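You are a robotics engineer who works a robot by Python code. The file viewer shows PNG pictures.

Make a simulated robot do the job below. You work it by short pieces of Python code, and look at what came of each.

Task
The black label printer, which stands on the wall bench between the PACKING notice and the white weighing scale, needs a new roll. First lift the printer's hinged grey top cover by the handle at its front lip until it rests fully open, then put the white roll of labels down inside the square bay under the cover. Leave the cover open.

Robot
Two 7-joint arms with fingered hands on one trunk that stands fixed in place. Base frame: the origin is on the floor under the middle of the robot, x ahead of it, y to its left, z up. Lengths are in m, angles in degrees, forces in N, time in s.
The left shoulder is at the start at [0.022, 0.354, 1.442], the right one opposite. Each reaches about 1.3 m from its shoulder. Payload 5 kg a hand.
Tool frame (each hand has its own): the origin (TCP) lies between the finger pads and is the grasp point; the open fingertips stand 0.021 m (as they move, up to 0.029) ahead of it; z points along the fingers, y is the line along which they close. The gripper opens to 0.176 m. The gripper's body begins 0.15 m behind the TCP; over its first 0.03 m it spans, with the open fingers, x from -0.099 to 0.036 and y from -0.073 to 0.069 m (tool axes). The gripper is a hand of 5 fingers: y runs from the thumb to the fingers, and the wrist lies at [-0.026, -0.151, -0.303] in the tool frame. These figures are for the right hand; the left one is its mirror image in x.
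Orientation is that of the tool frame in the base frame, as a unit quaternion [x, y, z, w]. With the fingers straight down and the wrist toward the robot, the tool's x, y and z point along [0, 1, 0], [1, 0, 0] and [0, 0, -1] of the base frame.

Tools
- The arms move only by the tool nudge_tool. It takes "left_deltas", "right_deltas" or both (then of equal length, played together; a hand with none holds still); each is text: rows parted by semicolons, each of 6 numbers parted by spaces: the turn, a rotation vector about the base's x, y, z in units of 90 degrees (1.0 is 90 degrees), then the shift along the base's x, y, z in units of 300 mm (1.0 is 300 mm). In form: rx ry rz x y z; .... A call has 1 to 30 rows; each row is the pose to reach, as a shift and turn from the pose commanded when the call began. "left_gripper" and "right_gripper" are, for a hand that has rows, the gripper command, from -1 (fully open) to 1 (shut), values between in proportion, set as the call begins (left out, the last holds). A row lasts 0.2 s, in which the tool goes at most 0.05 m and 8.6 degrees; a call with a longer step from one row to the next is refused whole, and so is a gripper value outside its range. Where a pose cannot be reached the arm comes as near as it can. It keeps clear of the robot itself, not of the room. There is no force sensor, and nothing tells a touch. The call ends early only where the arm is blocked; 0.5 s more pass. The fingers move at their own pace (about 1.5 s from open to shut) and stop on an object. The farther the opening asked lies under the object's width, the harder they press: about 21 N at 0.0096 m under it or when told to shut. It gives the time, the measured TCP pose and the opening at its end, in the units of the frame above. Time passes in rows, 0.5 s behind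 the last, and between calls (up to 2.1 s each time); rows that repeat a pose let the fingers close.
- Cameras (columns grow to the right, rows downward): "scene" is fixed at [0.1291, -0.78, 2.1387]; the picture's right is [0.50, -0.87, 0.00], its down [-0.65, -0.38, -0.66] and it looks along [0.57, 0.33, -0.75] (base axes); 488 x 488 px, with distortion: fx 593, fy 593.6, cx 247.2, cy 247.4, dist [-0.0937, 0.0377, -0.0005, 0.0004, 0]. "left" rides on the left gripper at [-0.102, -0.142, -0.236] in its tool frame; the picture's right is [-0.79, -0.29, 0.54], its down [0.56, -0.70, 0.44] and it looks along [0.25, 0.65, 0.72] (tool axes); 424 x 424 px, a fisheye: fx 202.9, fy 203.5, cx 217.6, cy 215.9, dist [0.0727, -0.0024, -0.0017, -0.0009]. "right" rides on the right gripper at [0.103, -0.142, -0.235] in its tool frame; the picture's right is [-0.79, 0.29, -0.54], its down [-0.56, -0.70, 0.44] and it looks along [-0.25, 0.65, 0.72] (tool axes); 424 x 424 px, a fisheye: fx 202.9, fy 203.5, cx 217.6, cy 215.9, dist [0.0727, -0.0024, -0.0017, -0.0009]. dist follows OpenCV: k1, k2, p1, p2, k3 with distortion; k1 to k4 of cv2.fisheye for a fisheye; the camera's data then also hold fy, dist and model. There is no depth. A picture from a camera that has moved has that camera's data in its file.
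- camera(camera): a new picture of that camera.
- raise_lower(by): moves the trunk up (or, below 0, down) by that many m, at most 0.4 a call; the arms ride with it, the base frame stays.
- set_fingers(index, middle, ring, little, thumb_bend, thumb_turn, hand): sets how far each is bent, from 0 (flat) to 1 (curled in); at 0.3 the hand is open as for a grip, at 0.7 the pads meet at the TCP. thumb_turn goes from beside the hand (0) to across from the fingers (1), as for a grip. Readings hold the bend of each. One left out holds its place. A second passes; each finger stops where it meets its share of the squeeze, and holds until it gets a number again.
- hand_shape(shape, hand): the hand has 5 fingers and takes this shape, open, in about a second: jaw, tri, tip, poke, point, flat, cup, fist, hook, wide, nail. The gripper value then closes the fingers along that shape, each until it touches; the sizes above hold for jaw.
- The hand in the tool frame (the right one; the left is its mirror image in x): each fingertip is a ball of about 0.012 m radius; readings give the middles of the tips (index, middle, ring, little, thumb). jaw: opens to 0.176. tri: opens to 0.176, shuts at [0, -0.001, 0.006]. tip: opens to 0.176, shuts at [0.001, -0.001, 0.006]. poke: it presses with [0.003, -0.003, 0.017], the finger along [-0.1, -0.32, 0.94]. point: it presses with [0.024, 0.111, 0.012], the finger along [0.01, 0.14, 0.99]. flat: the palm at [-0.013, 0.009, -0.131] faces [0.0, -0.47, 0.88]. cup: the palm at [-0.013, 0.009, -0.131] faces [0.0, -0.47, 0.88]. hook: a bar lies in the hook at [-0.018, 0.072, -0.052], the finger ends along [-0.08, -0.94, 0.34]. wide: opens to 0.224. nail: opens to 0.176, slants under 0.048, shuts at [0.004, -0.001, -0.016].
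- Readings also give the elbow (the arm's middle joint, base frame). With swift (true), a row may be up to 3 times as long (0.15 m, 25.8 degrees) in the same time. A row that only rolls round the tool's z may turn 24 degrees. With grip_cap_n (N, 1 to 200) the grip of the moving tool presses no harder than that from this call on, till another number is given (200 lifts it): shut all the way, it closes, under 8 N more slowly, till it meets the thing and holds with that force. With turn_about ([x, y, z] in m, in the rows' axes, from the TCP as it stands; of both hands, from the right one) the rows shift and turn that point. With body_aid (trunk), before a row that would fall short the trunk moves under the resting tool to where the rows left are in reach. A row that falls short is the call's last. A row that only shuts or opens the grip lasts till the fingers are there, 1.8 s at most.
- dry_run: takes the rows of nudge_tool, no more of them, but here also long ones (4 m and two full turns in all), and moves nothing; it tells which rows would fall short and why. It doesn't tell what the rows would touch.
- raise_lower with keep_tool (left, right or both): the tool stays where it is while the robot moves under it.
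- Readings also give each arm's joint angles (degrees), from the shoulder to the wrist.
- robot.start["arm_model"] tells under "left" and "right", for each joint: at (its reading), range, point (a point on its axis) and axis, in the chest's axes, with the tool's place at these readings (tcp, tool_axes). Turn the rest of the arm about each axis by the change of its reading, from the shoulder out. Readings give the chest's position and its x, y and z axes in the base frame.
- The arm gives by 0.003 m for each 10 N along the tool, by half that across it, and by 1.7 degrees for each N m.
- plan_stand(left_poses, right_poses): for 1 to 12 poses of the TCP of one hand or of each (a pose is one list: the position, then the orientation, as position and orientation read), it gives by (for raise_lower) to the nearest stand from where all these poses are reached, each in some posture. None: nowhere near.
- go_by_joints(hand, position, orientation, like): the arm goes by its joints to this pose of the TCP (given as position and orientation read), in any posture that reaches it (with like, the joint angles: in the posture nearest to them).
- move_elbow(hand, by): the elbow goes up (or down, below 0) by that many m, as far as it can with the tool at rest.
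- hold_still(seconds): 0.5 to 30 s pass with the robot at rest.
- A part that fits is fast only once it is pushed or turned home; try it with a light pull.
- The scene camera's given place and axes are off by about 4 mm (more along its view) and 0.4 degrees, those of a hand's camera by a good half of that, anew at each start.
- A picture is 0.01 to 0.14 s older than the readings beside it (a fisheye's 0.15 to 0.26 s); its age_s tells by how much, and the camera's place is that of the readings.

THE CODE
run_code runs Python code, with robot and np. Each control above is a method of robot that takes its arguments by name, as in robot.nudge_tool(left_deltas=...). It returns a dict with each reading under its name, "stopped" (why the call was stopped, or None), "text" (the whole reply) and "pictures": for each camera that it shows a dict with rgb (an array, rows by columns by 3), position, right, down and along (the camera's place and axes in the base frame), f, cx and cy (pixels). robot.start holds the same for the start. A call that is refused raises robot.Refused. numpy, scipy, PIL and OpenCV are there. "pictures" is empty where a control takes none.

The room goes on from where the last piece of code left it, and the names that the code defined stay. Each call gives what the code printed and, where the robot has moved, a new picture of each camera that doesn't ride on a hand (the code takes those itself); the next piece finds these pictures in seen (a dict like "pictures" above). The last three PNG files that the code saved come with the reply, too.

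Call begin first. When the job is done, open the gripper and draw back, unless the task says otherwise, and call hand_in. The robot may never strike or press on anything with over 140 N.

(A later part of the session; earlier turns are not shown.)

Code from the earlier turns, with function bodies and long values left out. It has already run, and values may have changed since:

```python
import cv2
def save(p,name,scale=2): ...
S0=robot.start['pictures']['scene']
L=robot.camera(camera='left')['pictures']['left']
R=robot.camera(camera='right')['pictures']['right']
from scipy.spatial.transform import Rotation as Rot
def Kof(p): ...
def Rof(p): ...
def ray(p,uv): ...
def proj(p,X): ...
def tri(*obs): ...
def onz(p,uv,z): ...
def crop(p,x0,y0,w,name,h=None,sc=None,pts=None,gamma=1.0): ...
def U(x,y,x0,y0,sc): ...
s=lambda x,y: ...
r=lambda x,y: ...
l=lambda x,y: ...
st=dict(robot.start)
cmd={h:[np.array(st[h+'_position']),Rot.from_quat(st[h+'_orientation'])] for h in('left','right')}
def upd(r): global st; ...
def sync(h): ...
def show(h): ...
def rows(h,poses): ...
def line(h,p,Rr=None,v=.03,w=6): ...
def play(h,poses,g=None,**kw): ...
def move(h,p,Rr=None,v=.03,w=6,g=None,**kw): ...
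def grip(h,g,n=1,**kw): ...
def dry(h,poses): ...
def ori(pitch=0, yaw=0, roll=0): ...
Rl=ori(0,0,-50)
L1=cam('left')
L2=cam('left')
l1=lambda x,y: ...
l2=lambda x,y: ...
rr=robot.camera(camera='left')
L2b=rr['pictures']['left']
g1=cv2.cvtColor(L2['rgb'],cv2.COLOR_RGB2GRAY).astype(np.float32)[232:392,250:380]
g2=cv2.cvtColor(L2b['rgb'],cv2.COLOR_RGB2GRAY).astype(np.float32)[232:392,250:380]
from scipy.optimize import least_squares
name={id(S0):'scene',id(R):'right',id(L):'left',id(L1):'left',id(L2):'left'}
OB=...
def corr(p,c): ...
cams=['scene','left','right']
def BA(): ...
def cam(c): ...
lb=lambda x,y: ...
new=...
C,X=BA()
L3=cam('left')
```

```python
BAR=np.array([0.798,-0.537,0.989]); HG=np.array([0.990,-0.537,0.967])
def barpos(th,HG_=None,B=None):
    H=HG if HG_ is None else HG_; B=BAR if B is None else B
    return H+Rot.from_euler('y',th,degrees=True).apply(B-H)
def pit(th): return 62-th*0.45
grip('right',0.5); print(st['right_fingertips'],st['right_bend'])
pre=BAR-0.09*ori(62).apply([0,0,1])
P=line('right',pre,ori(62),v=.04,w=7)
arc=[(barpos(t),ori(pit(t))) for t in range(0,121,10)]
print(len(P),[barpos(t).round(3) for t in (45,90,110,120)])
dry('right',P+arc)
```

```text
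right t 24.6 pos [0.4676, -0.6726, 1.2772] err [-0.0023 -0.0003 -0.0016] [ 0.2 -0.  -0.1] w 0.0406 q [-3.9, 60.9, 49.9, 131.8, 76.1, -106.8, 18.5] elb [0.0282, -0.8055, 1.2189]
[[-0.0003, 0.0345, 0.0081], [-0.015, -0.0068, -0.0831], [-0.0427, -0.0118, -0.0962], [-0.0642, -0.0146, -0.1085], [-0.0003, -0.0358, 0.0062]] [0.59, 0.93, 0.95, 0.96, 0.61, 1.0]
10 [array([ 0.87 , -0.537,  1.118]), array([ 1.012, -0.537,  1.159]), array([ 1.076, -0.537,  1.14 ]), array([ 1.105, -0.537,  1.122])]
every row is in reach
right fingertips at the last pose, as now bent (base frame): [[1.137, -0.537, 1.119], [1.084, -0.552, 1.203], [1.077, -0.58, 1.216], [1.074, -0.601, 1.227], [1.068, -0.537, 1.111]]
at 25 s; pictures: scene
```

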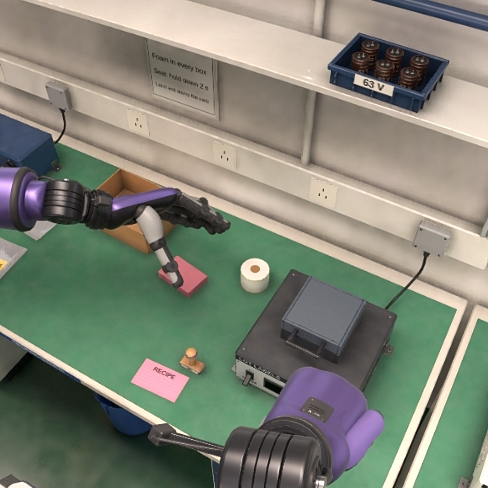

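```python
play('right',P)
R1=corr(cam('right'),C['right']); L4=corr(robot.camera(camera='left')['pictures']['left'],C['left'])
show('right')
def tips(h):
    return np.array(st[h+'_position'])+Rot.from_quat(st[h+'_orientation']).apply(st[h+'_fingertips'])
pts=np.vstack([X['hL'],X['hR'],BAR,tips('right')[[0,4]]])
crop(R1,110,140,200,'r.png',pts=pts,gamma=.6)
crop(L4,264,200,160,'l.png',pts=pts,gamma=.6)
```

```text
right t 27.0 pos [0.7173, -0.5365, 1.032] err [-0.0012  0.0005  0.0007] [-0.2 -0.6 -0.1] w 0.0406 q [-18.8, 21.8, 11.6, 117.0, 45.0, 0.7, -20.8] elb [-0.0961, -0.5459, 0.9961]
right t 27.8 pos [0.717, -0.5364, 1.0318] err [-0.0015  0.0006  0.0005] [-0.1  0.1  0. ] w 0.0406 q [-18.7, 21.7, 12.1, 117.4, 45.1, -0.8, -20.6] elb [-0.0971, -0.5449, 0.9934]
r.png origin 110 140 scale 5
l.png origin 264 200 scale 6
at 28 s; pictures: scene, r.png, l.png
```

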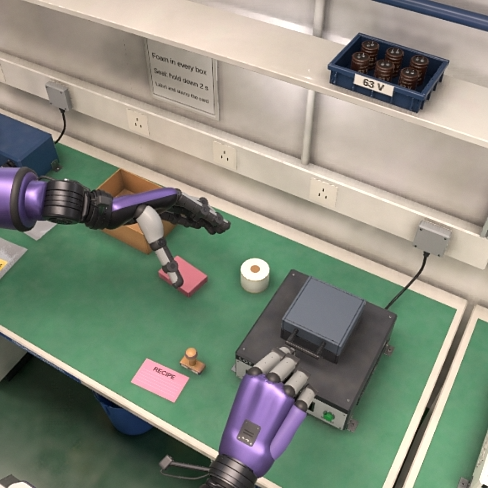

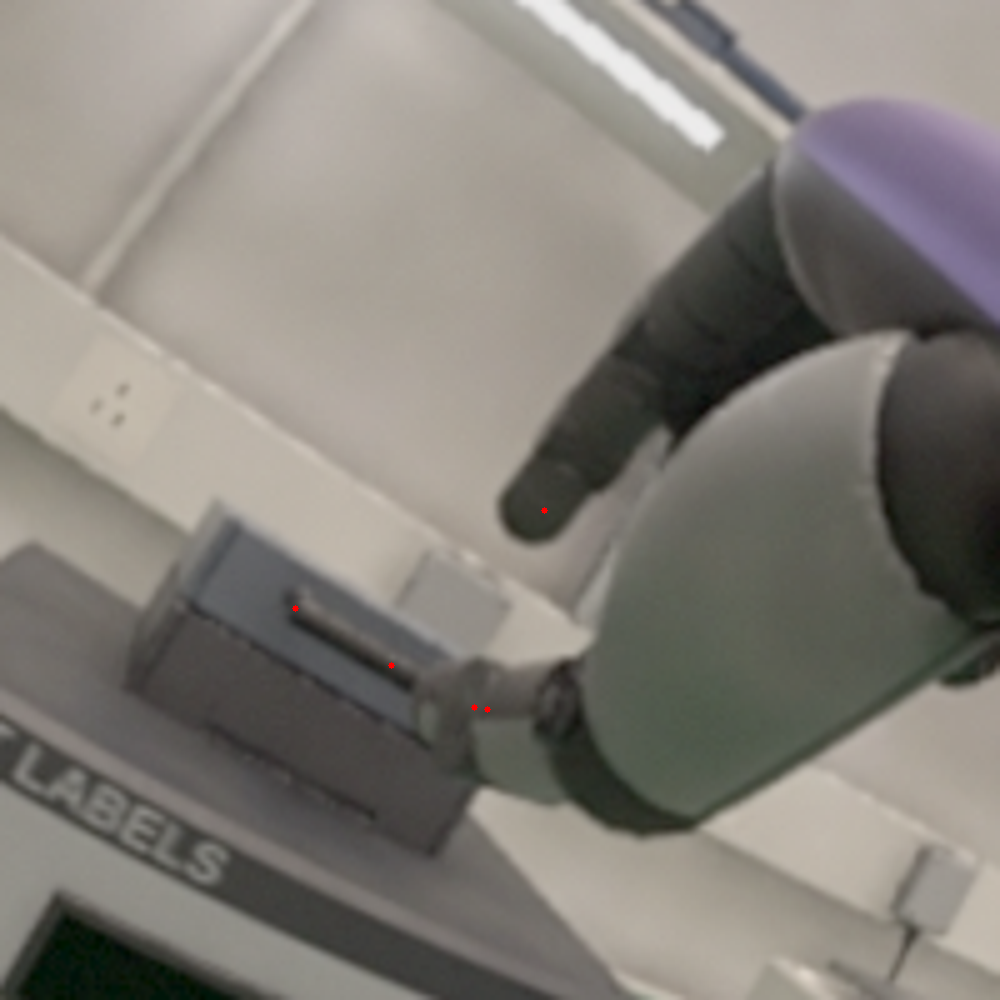

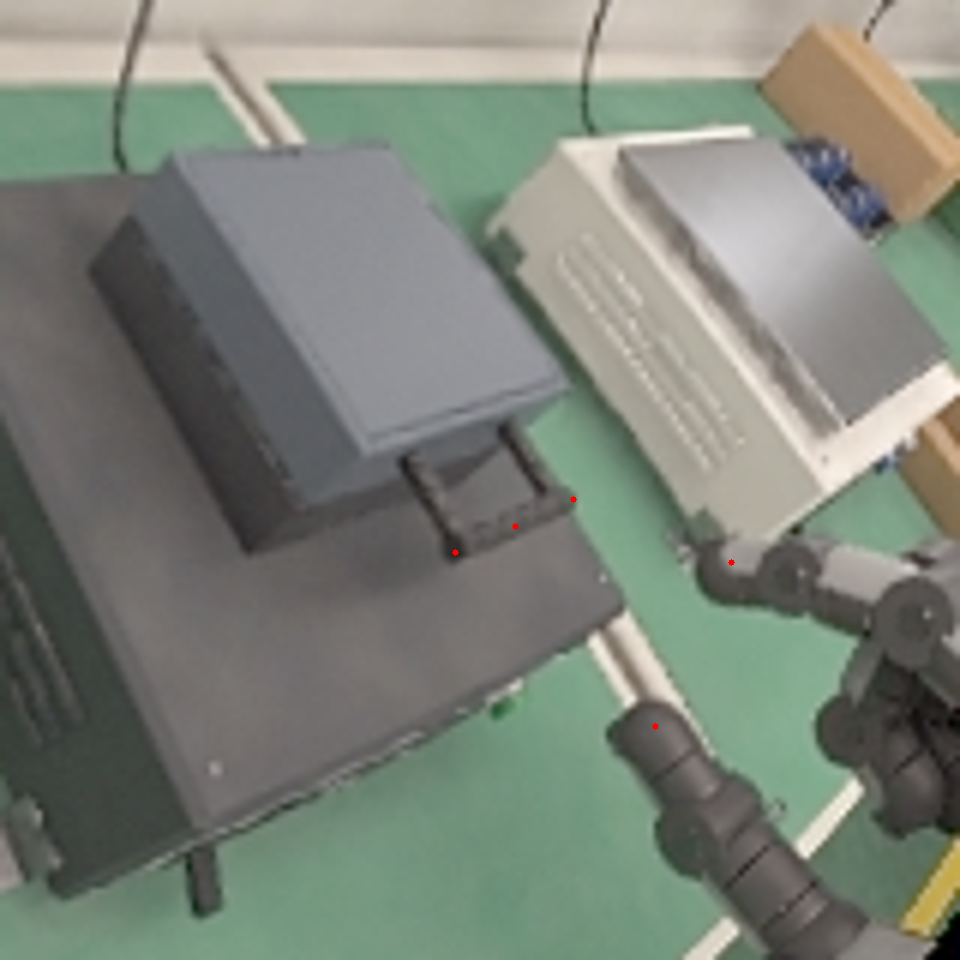

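```python
BAR=np.array([0.798,-0.537,0.9905])
move('right',BAR,v=.012)
def look(pts=None,lbox=(264,200,160)):
    global RR,LL
    RR=corr(cam('right'),C['right']); LL=corr(robot.camera(camera='left')['pictures']['left'],C['left'])
    show('right')
    crop(RR,110,140,200,'r.png',pts=pts,gamma=.6)
    crop(LL,*lbox,'l.png',pts=pts,gamma=.6)
look(np.vstack([BAR]))
```

```text
right t 29.8 pos [0.7951, -0.5353, 0.9892] err [-0.0029  0.0017 -0.0013] [-0.1  0.1  0.2] w 0.0406 q [-9.3, 23.7, 5.3, 105.4, 44.0, 3.7, -20.0] elb [-0.018, -0.5597, 0.988]
right t 30.6 pos [0.7949, -0.5354, 0.989] err [-0.0031  0.0016 -0.0015] [-0.1  0.1  0.2] w 0.0406 q [-9.3, 23.5, 5.5, 105.5, 44.0, 3.5, -20.1] elb [-0.0166, -0.558, 0.986]
r.png origin 110 140 scale 5
l.png origin 264 200 scale 6
at 31 s; pictures: scene, r.png, l.png
```

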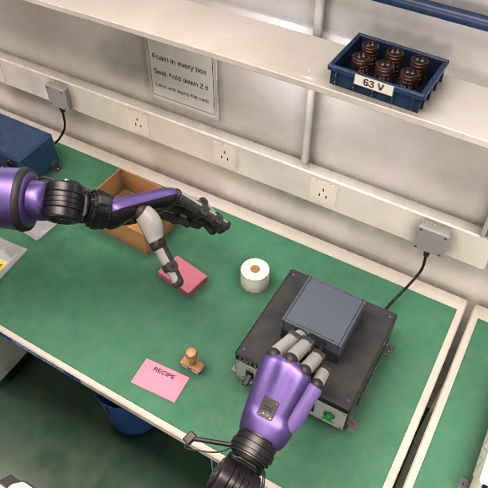

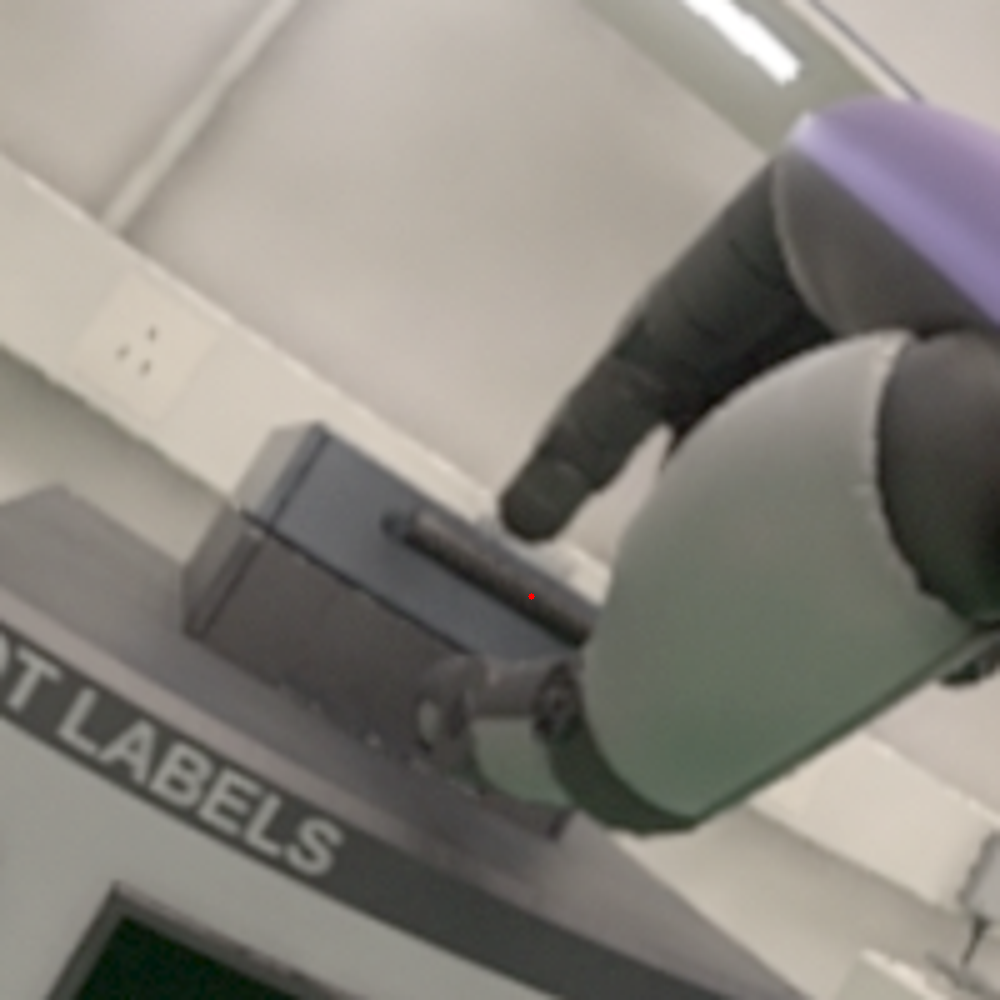

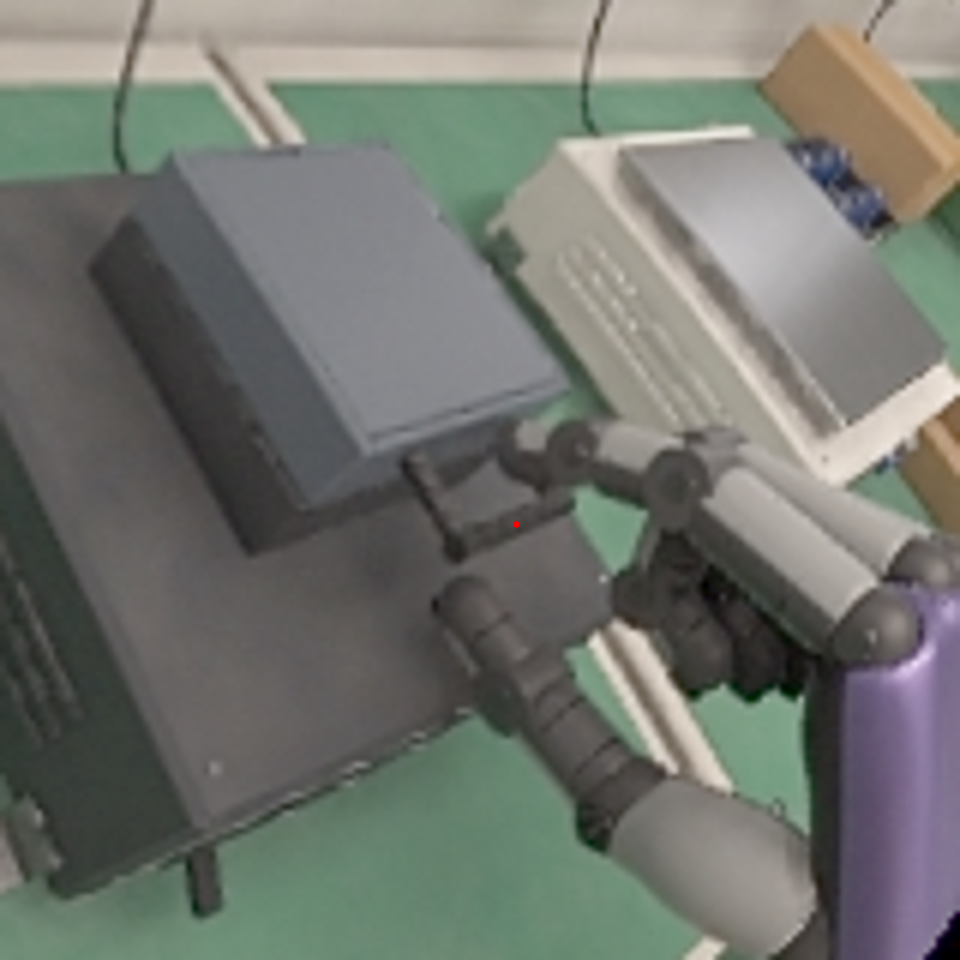

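```python
sync('right'); move('right',BAR+[0.001,0,0.0005],ori(62))
grip('right',1,n=1,grip_cap_n=14)
print(st['right_fingertips'],st['right_bend'])
look(np.vstack([BAR]))
```

```text
right t 31.2 pos [0.8002, -0.5369, 0.9919] err [0.0012 0.0001 0.0009] [-0.1  0.2  0.1] w 0.0406 q [-8.6, 23.8, 5.4, 105.1, 44.1, 3.1, -19.8] elb [-0.0133, -0.5586, 0.9856]
right t 33.1 pos [0.8018, -0.5374, 0.991] err [ 0.0028 -0.0004  0.    ] [-0.2  0.2 -0. ] w 0.0053 q [-8.5, 23.7, 5.4, 104.9, 44.0, 3.2, -19.9] elb [-0.0121, -0.5596, 0.9859]
[[0.0025, 0.0133, 0.0072], [-0.0152, -0.007, -0.0922], [-0.0433, -0.0113, -0.1043], [-0.0628, -0.0125, -0.1148], [-0.0003, -0.018, 0.0041]] [0.69, 0.96, 0.98, 0.99, 0.68, 1.0]
right t 33.9 pos [0.8018, -0.5376, 0.9908] err [ 0.0028 -0.0006 -0.0002] [-0.1  0.1  0. ] w 0.0046 q [-8.5, 23.6, 5.5, 104.9, 44.0, 3.1, -20.0] elb [-0.0127, -0.556, 0.9839]
r.png origin 110 140 scale 5
l.png origin 264 200 scale 6
at 34 s; pictures: scene, r.png, l.png
```

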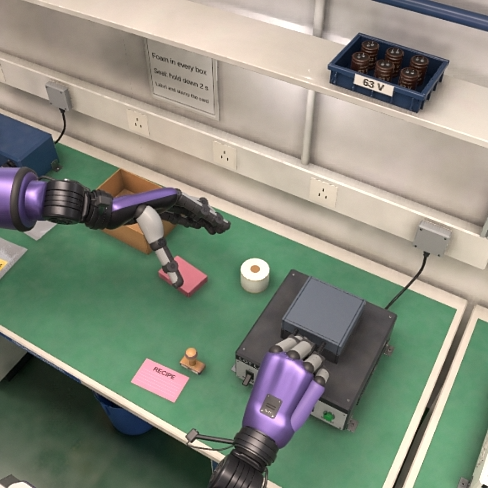

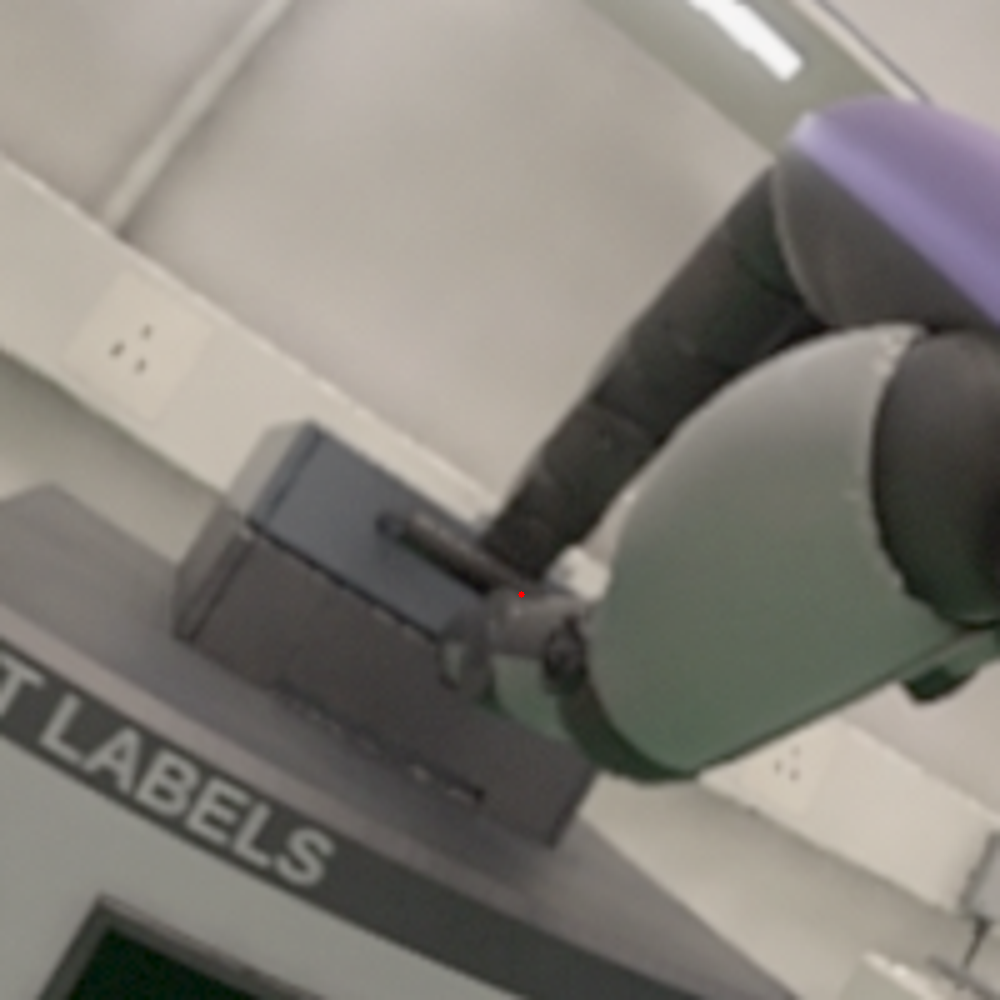

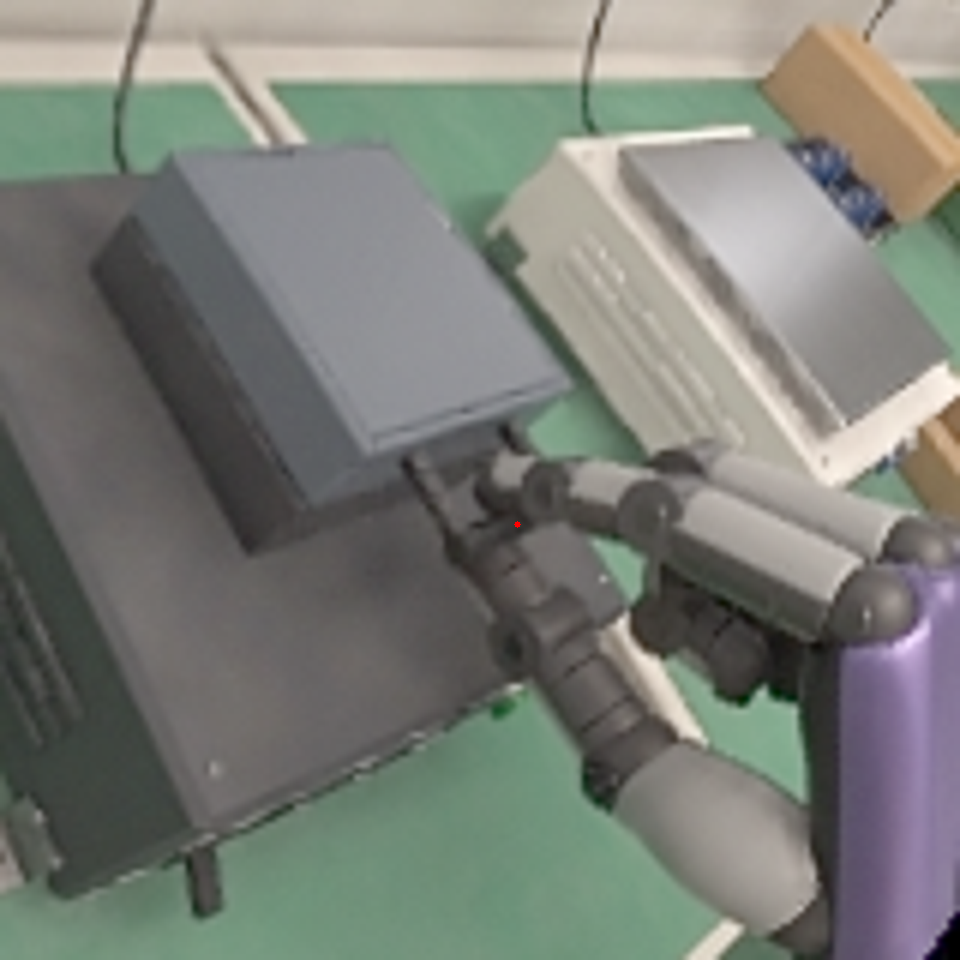

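```python
sync('right')
off=cmd['right'][1].inv().apply(BAR-cmd['right'][0]); print(off)
def pose(t):
    Rr=ori(pit(t)); return (barpos(t)-Rr.apply(off),Rr)
def coverpts(t):
    pts=[[.838,-.463,1.003],[.838,-.609,1.003],[.988,-.463,1.003],[.988,-.609,1.003],[.838,-.463,.967],[.838,-.609,.967],[.988,-.463,.967],[.798,-.4965,.9905],[.798,-.5775,.9905]]
    return HG+Rot.from_euler('y',t,degrees=True).apply(np.array(pts)-HG)
play('right',[pose(t) for t in np.arange(2,30.1,2)])
print(st['right_fingertips'])
look(coverpts(30))
```

```text
[ 0.00060243 -0.00205489 -0.00321006]
right t 37.4 pos [0.8376, -0.5375, 1.0805] err [-0.0016  0.0001 -0.0023] [ 0.1  0.1 -0.1] w 0.0047 q [5.1, 12.0, 17.5, 114.7, 32.0, -37.8, -16.9] elb [0.0972, -0.4702, 0.9618]
[[0.0031, 0.0125, 0.0065], [-0.0154, -0.0037, -0.1019], [-0.0439, -0.0079, -0.1142], [-0.0647, -0.0108, -0.1236], [0.0001, -0.018, 0.0045]]
right t 38.2 pos [0.8375, -0.5375, 1.0803] err [-0.0017  0.0001 -0.0025] [-0.   0.2 -0.2] w 0.0047 q [5.1, 11.9, 17.5, 114.7, 31.9, -37.7, -16.9] elb [0.0962, -0.4679, 0.9597]
r.png origin 110 140 scale 5
l.png origin 264 200 scale 6
at 38 s; pictures: scene, r.png, l.png
```

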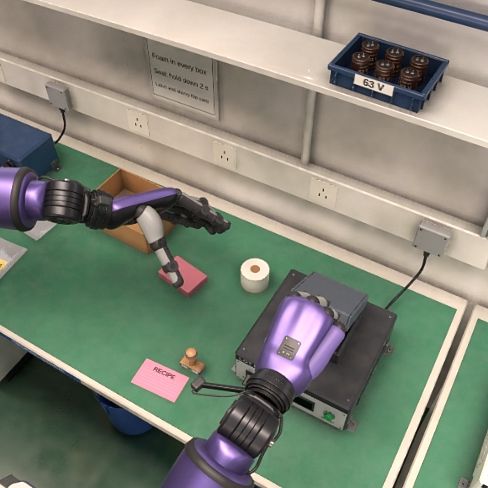

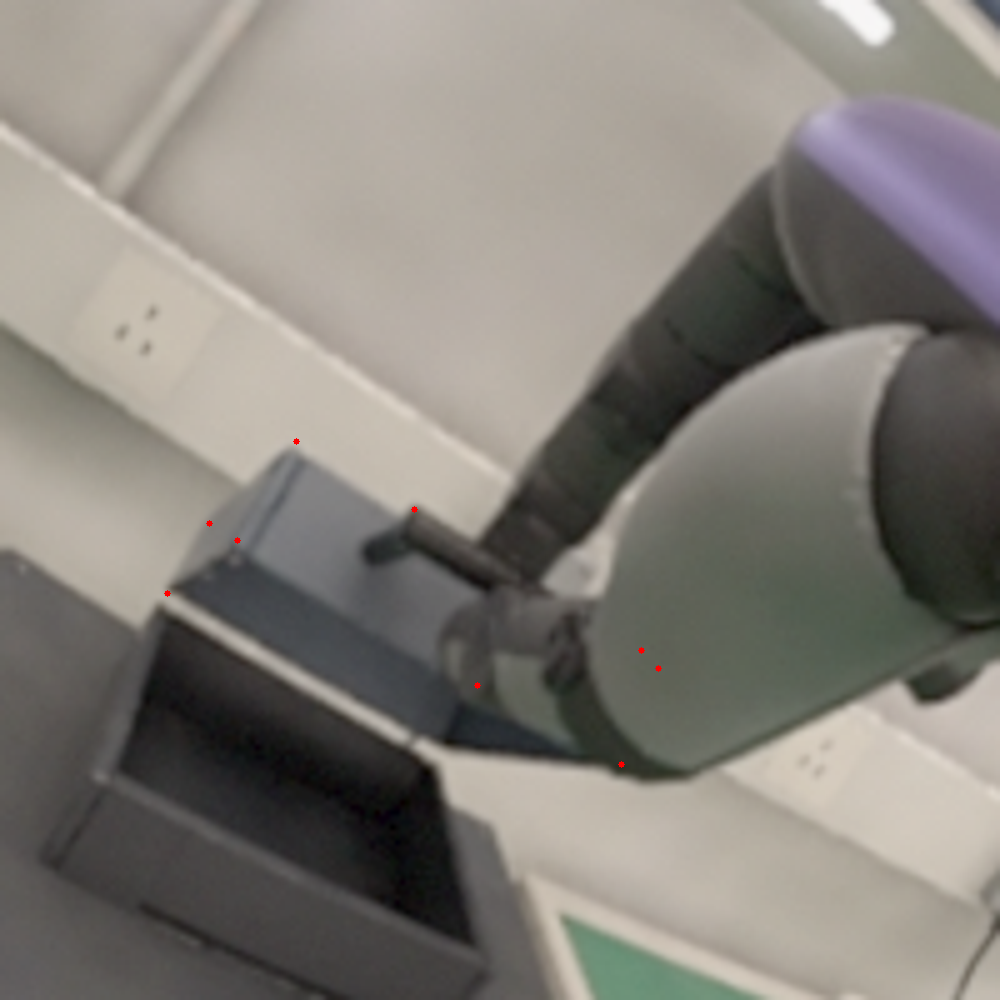

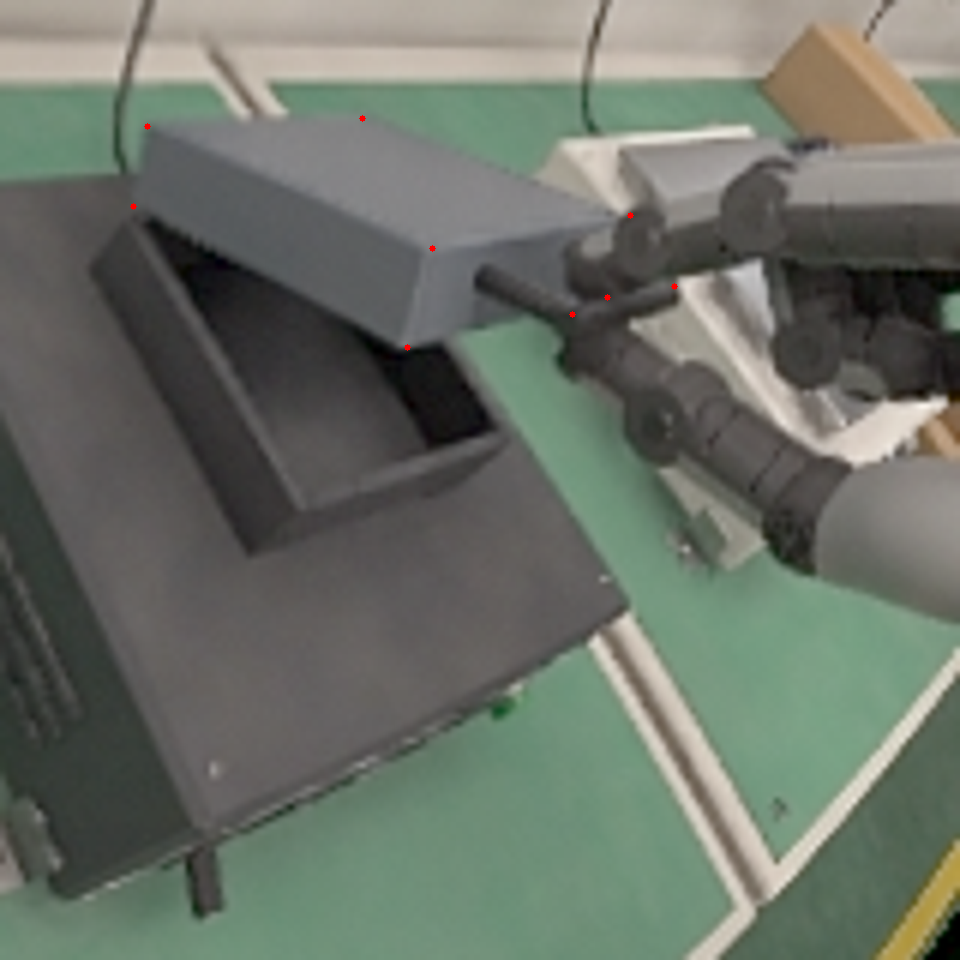

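```python
play('right',[pose(t) for t in np.arange(32,62.1,2)])
print(st['right_fingertips'])
look(coverpts(62),(264,170,160))
```

```text
right t 41.8 pos [0.9229, -0.5381, 1.1426] err [-0.0012 -0.0005 -0.0035] [ 0.   0.  -0.2] w 0.0042 q [26.0, 15.1, 12.8, 106.3, 22.0, -63.1, -8.4] elb [0.2637, -0.4918, 1.0228]
[[0.0033, 0.0104, 0.0063], [-0.0151, -0.0042, -0.1039], [-0.0442, -0.0071, -0.1138], [-0.0647, -0.0108, -0.1236], [0.0017, -0.0157, 0.0047]]
right t 42.6 pos [0.9233, -0.5381, 1.1428] err [-0.0008 -0.0005 -0.0033] [-0.1 -0.2 -0.1] w 0.0042 q [25.8, 15.0, 12.8, 106.4, 22.0, -62.7, -8.5] elb [0.2618, -0.4903, 1.0254]
r.png origin 110 140 scale 5
l.png origin 264 170 scale 6
at 43 s; pictures: scene, r.png, l.png
```

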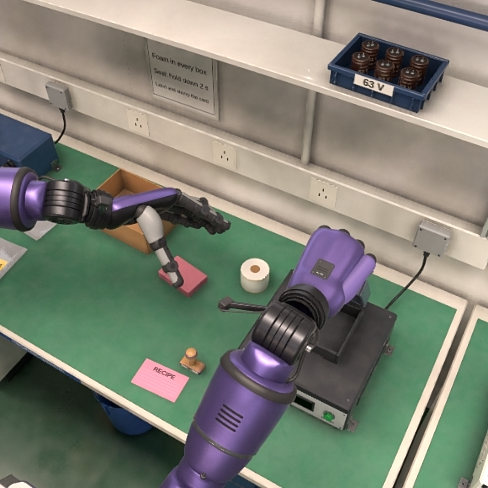

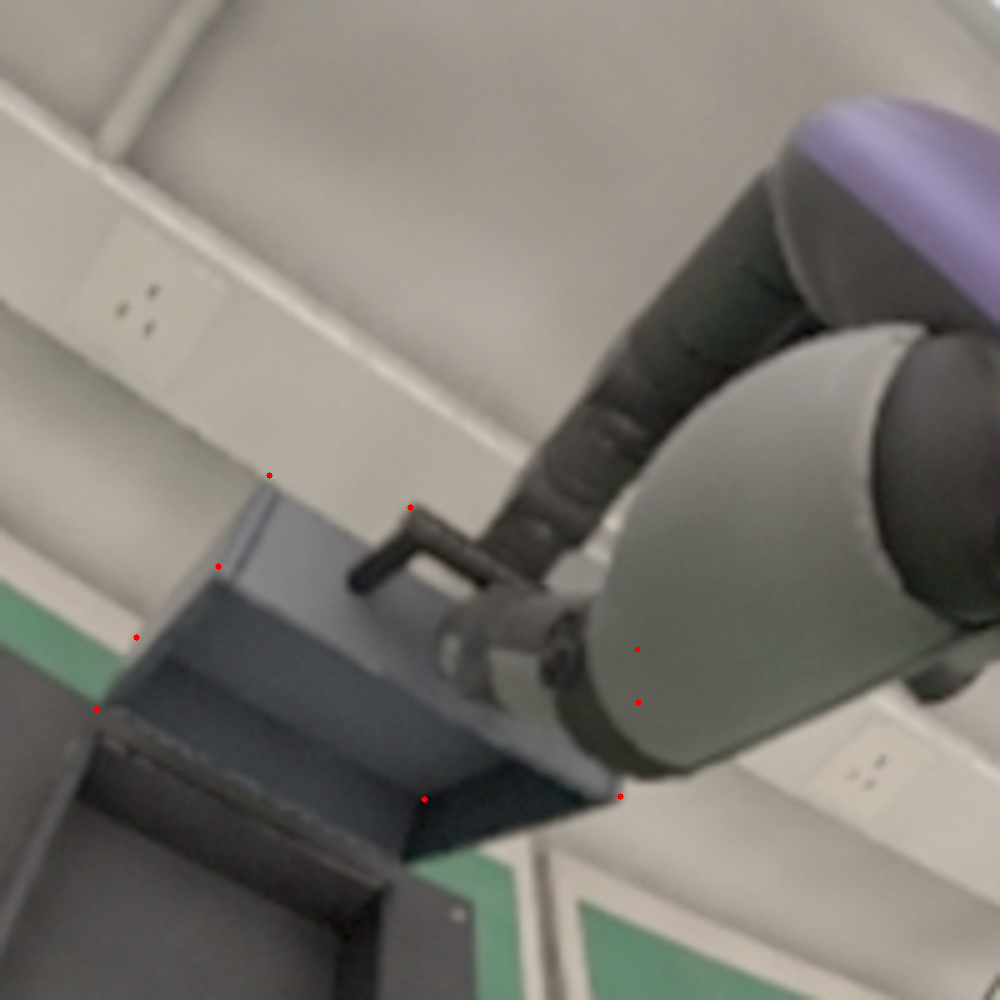

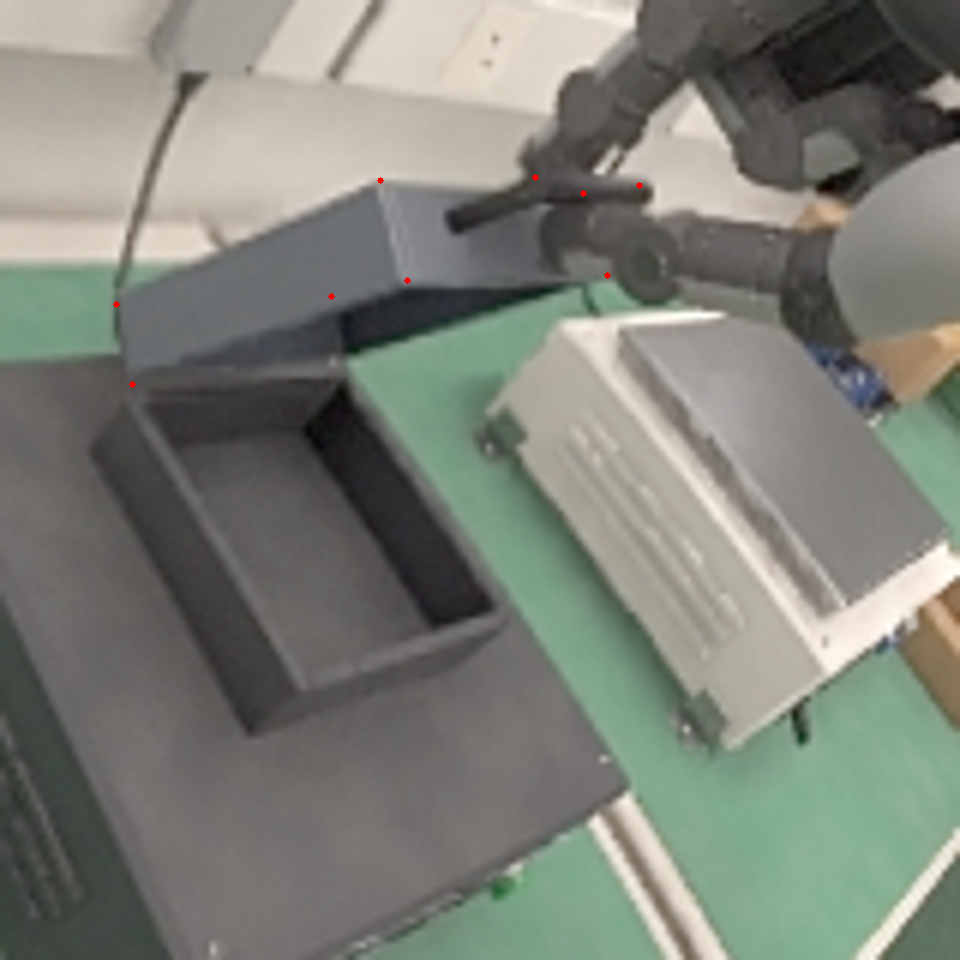

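```python
play('right',[pose(t) for t in np.arange(64,88.1,2)])
print(st['right_fingertips'])
look(coverpts(88),(244,160,160))
```

```text
right t 45.6 pos [1.0079, -0.5378, 1.1566] err [-0.002  -0.0002 -0.0009] [ 0.1  0.1 -0.1] w 0.0039 q [42.7, 16.0, 6.9, 87.9, 18.1, -72.0, -7.3] elb [0.3684, -0.4961, 1.113]
[[0.0029, 0.0095, 0.006], [-0.0151, -0.0042, -0.1039], [-0.0442, -0.0071, -0.1138], [-0.0647, -0.0108, -0.1236], [0.0013, -0.0163, 0.0048]]
right t 46.4 pos [1.0082, -0.5378, 1.1567] err [-0.0017 -0.0002 -0.0008] [-0.  -0.2 -0.3] w 0.0039 q [42.5, 15.9, 7.0, 88.1, 18.1, -71.7, -7.3] elb [0.367, -0.4978, 1.1113]
r.png origin 110 140 scale 5
l.png origin 244 160 scale 6
at 46 s; pictures: scene, r.png, l.png
```

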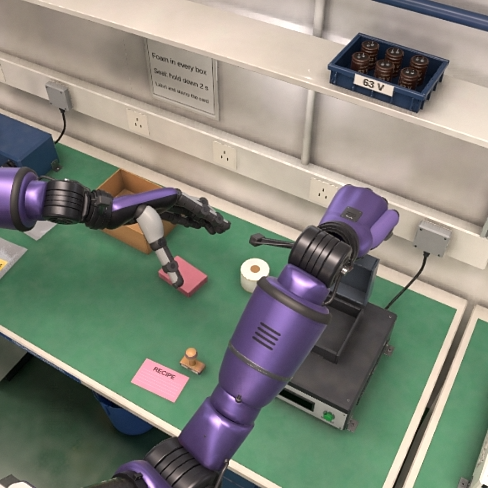

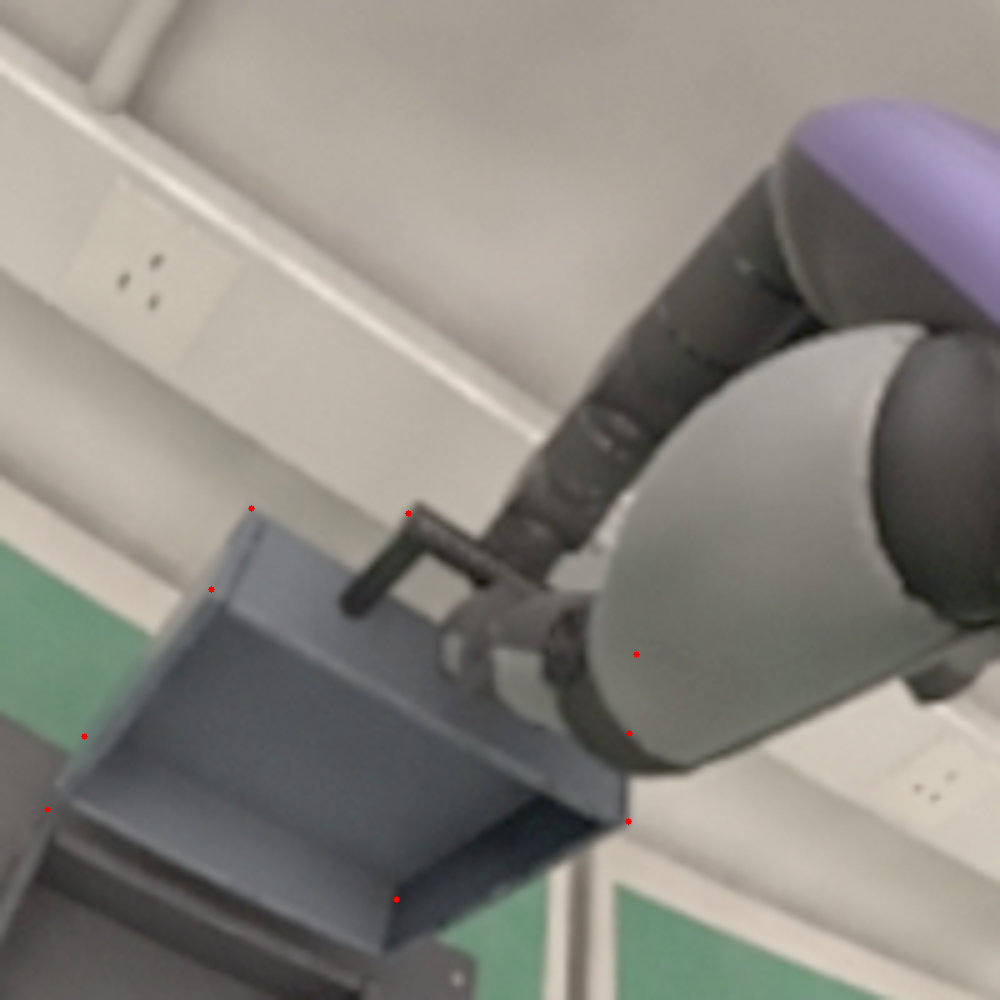

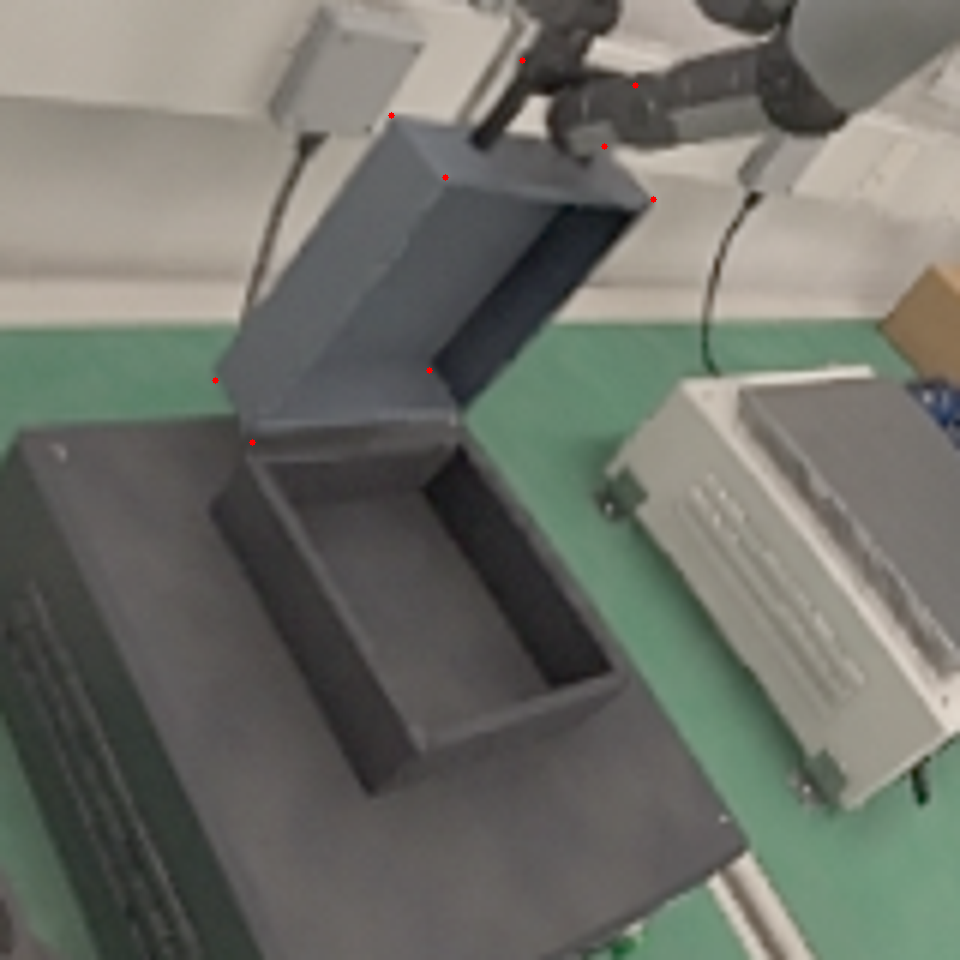

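```python
def coverang(p,t0):
    # fit the cover angle by the edge strength along the cover's left side edges
    g=cv2.GaussianBlur(cv2.cvtColor(p['rgb'],cv2.COLOR_RGB2GRAY).astype(np.float32),(0,0),.7)
    from scipy.ndimage import map_coordinates
    ts=np.arange(t0-10,t0+10,.1); sc=[]
    for t in ts:
        v=[]
        for dt in(-.5,.5):
            c=coverpts(t+dt); pts=c[0]+(c[2]-c[0])*np.linspace(.03,.45,30)[:,None]
            uv=proj(p,pts); v.append(map_coordinates(g,[uv[:,1],uv[:,0]],order=1))
        sc.append(np.median(v[1]-v[0]))
    return round(float(ts[np.argmax(sc)]),1)
a_prev=coverang(LL,88); print('start',a_prev)
def stepto(t):
    global LL
    play('right',[pose(t)]*3)
    LL=corr(robot.camera(camera='left')['pictures']['left'],C['left'])
    ft=np.array(st['right_fingertips']); a=coverang(LL,t)
    print('   cmd',t,'seen',a,'tips',ft[0],ft[4]); return a,ft
for t in range(90,113,2):
    a,ft=stepto(t); TH=t
    if a-a_prev<0.9 or ft[4][1]<-0.0195: break
    a_prev=a
look(coverpts(TH),(224,150,160))
```

```text
start 88.9
right t 47.3 pos [1.0153, -0.5376, 1.1567] err [-0.0013  0.     -0.0001] [ 0.2 -0.  -0.3] w 0.0029 q [43.9, 16.0, 6.5, 86.1, 17.8, -72.1, -7.3] elb [0.3766, -0.4955, 1.1187]
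   cmd 90 seen 90.0 tips [0.0029 0.0095 0.006 ] [ 0.0013 -0.0163  0.0048]
right t 48.3 pos [1.0231, -0.5371, 1.1547] err [-0.0001  0.0005 -0.0011] [ 0.3 -0.1 -0.5] w 0.0028 q [45.1, 15.9, 6.1, 84.2, 17.5, -72.2, -7.3] elb [0.3835, -0.4958, 1.1256]
   cmd 92 seen 92.3 tips [0.0029 0.0095 0.006 ] [ 0.0013 -0.0163  0.0048]
right t 49.1 pos [1.0287, -0.5396, 1.1547] err [-0.0012 -0.002   0.0001] [-0.  -0.1 -0.4] w 0.0028 q [46.4, 15.9, 5.4, 82.3, 17.1, -72.3, -7.4] elb [0.3879, -0.4929, 1.1365]
   cmd 94 seen 94.3 tips [0.0029 0.0095 0.006 ] [ 0.0013 -0.0163  0.0048]
right t 49.9 pos [1.0355, -0.539, 1.1529] err [-0.0009 -0.0014 -0.0002] [ 0.1  0.1 -0.4] w 0.0028 q [47.6, 15.8, 5.1, 80.4, 16.9, -72.7, -7.3] elb [0.3997, -0.4954, 1.1407]
   cmd 96 seen 103.3 tips [0.0029 0.0095 0.006 ] [ 0.0013 -0.0163  0.0048]
right t 50.9 pos [1.0409, -0.5377, 1.1516] err [-0.002  -0.0001  0.0002] [ 0.3 -0.3 -0.6] w 0.0037 q [48.6, 15.7, 4.8, 78.6, 16.7, -72.5, -7.4] elb [0.4058, -0.4936, 1.1508]
   cmd 98 seen 104.1 tips [0.0029 0.0095 0.006 ] [ 0.0008 -0.0159  0.005 ]
right t 51.7 pos [1.0408, -0.5378, 1.1517] err [-0.0021 -0.0002  0.0003] [ 0.3 -0.2 -0.5] w 0.0037 q [48.6, 15.8, 4.8, 78.6, 16.8, -72.5, -7.4] elb [0.4058, -0.4936, 1.1508]
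r.png origin 110 140 scale 5
l.png origin 224 150 scale 6
at 52 s; pictures: scene, r.png, l.png
```

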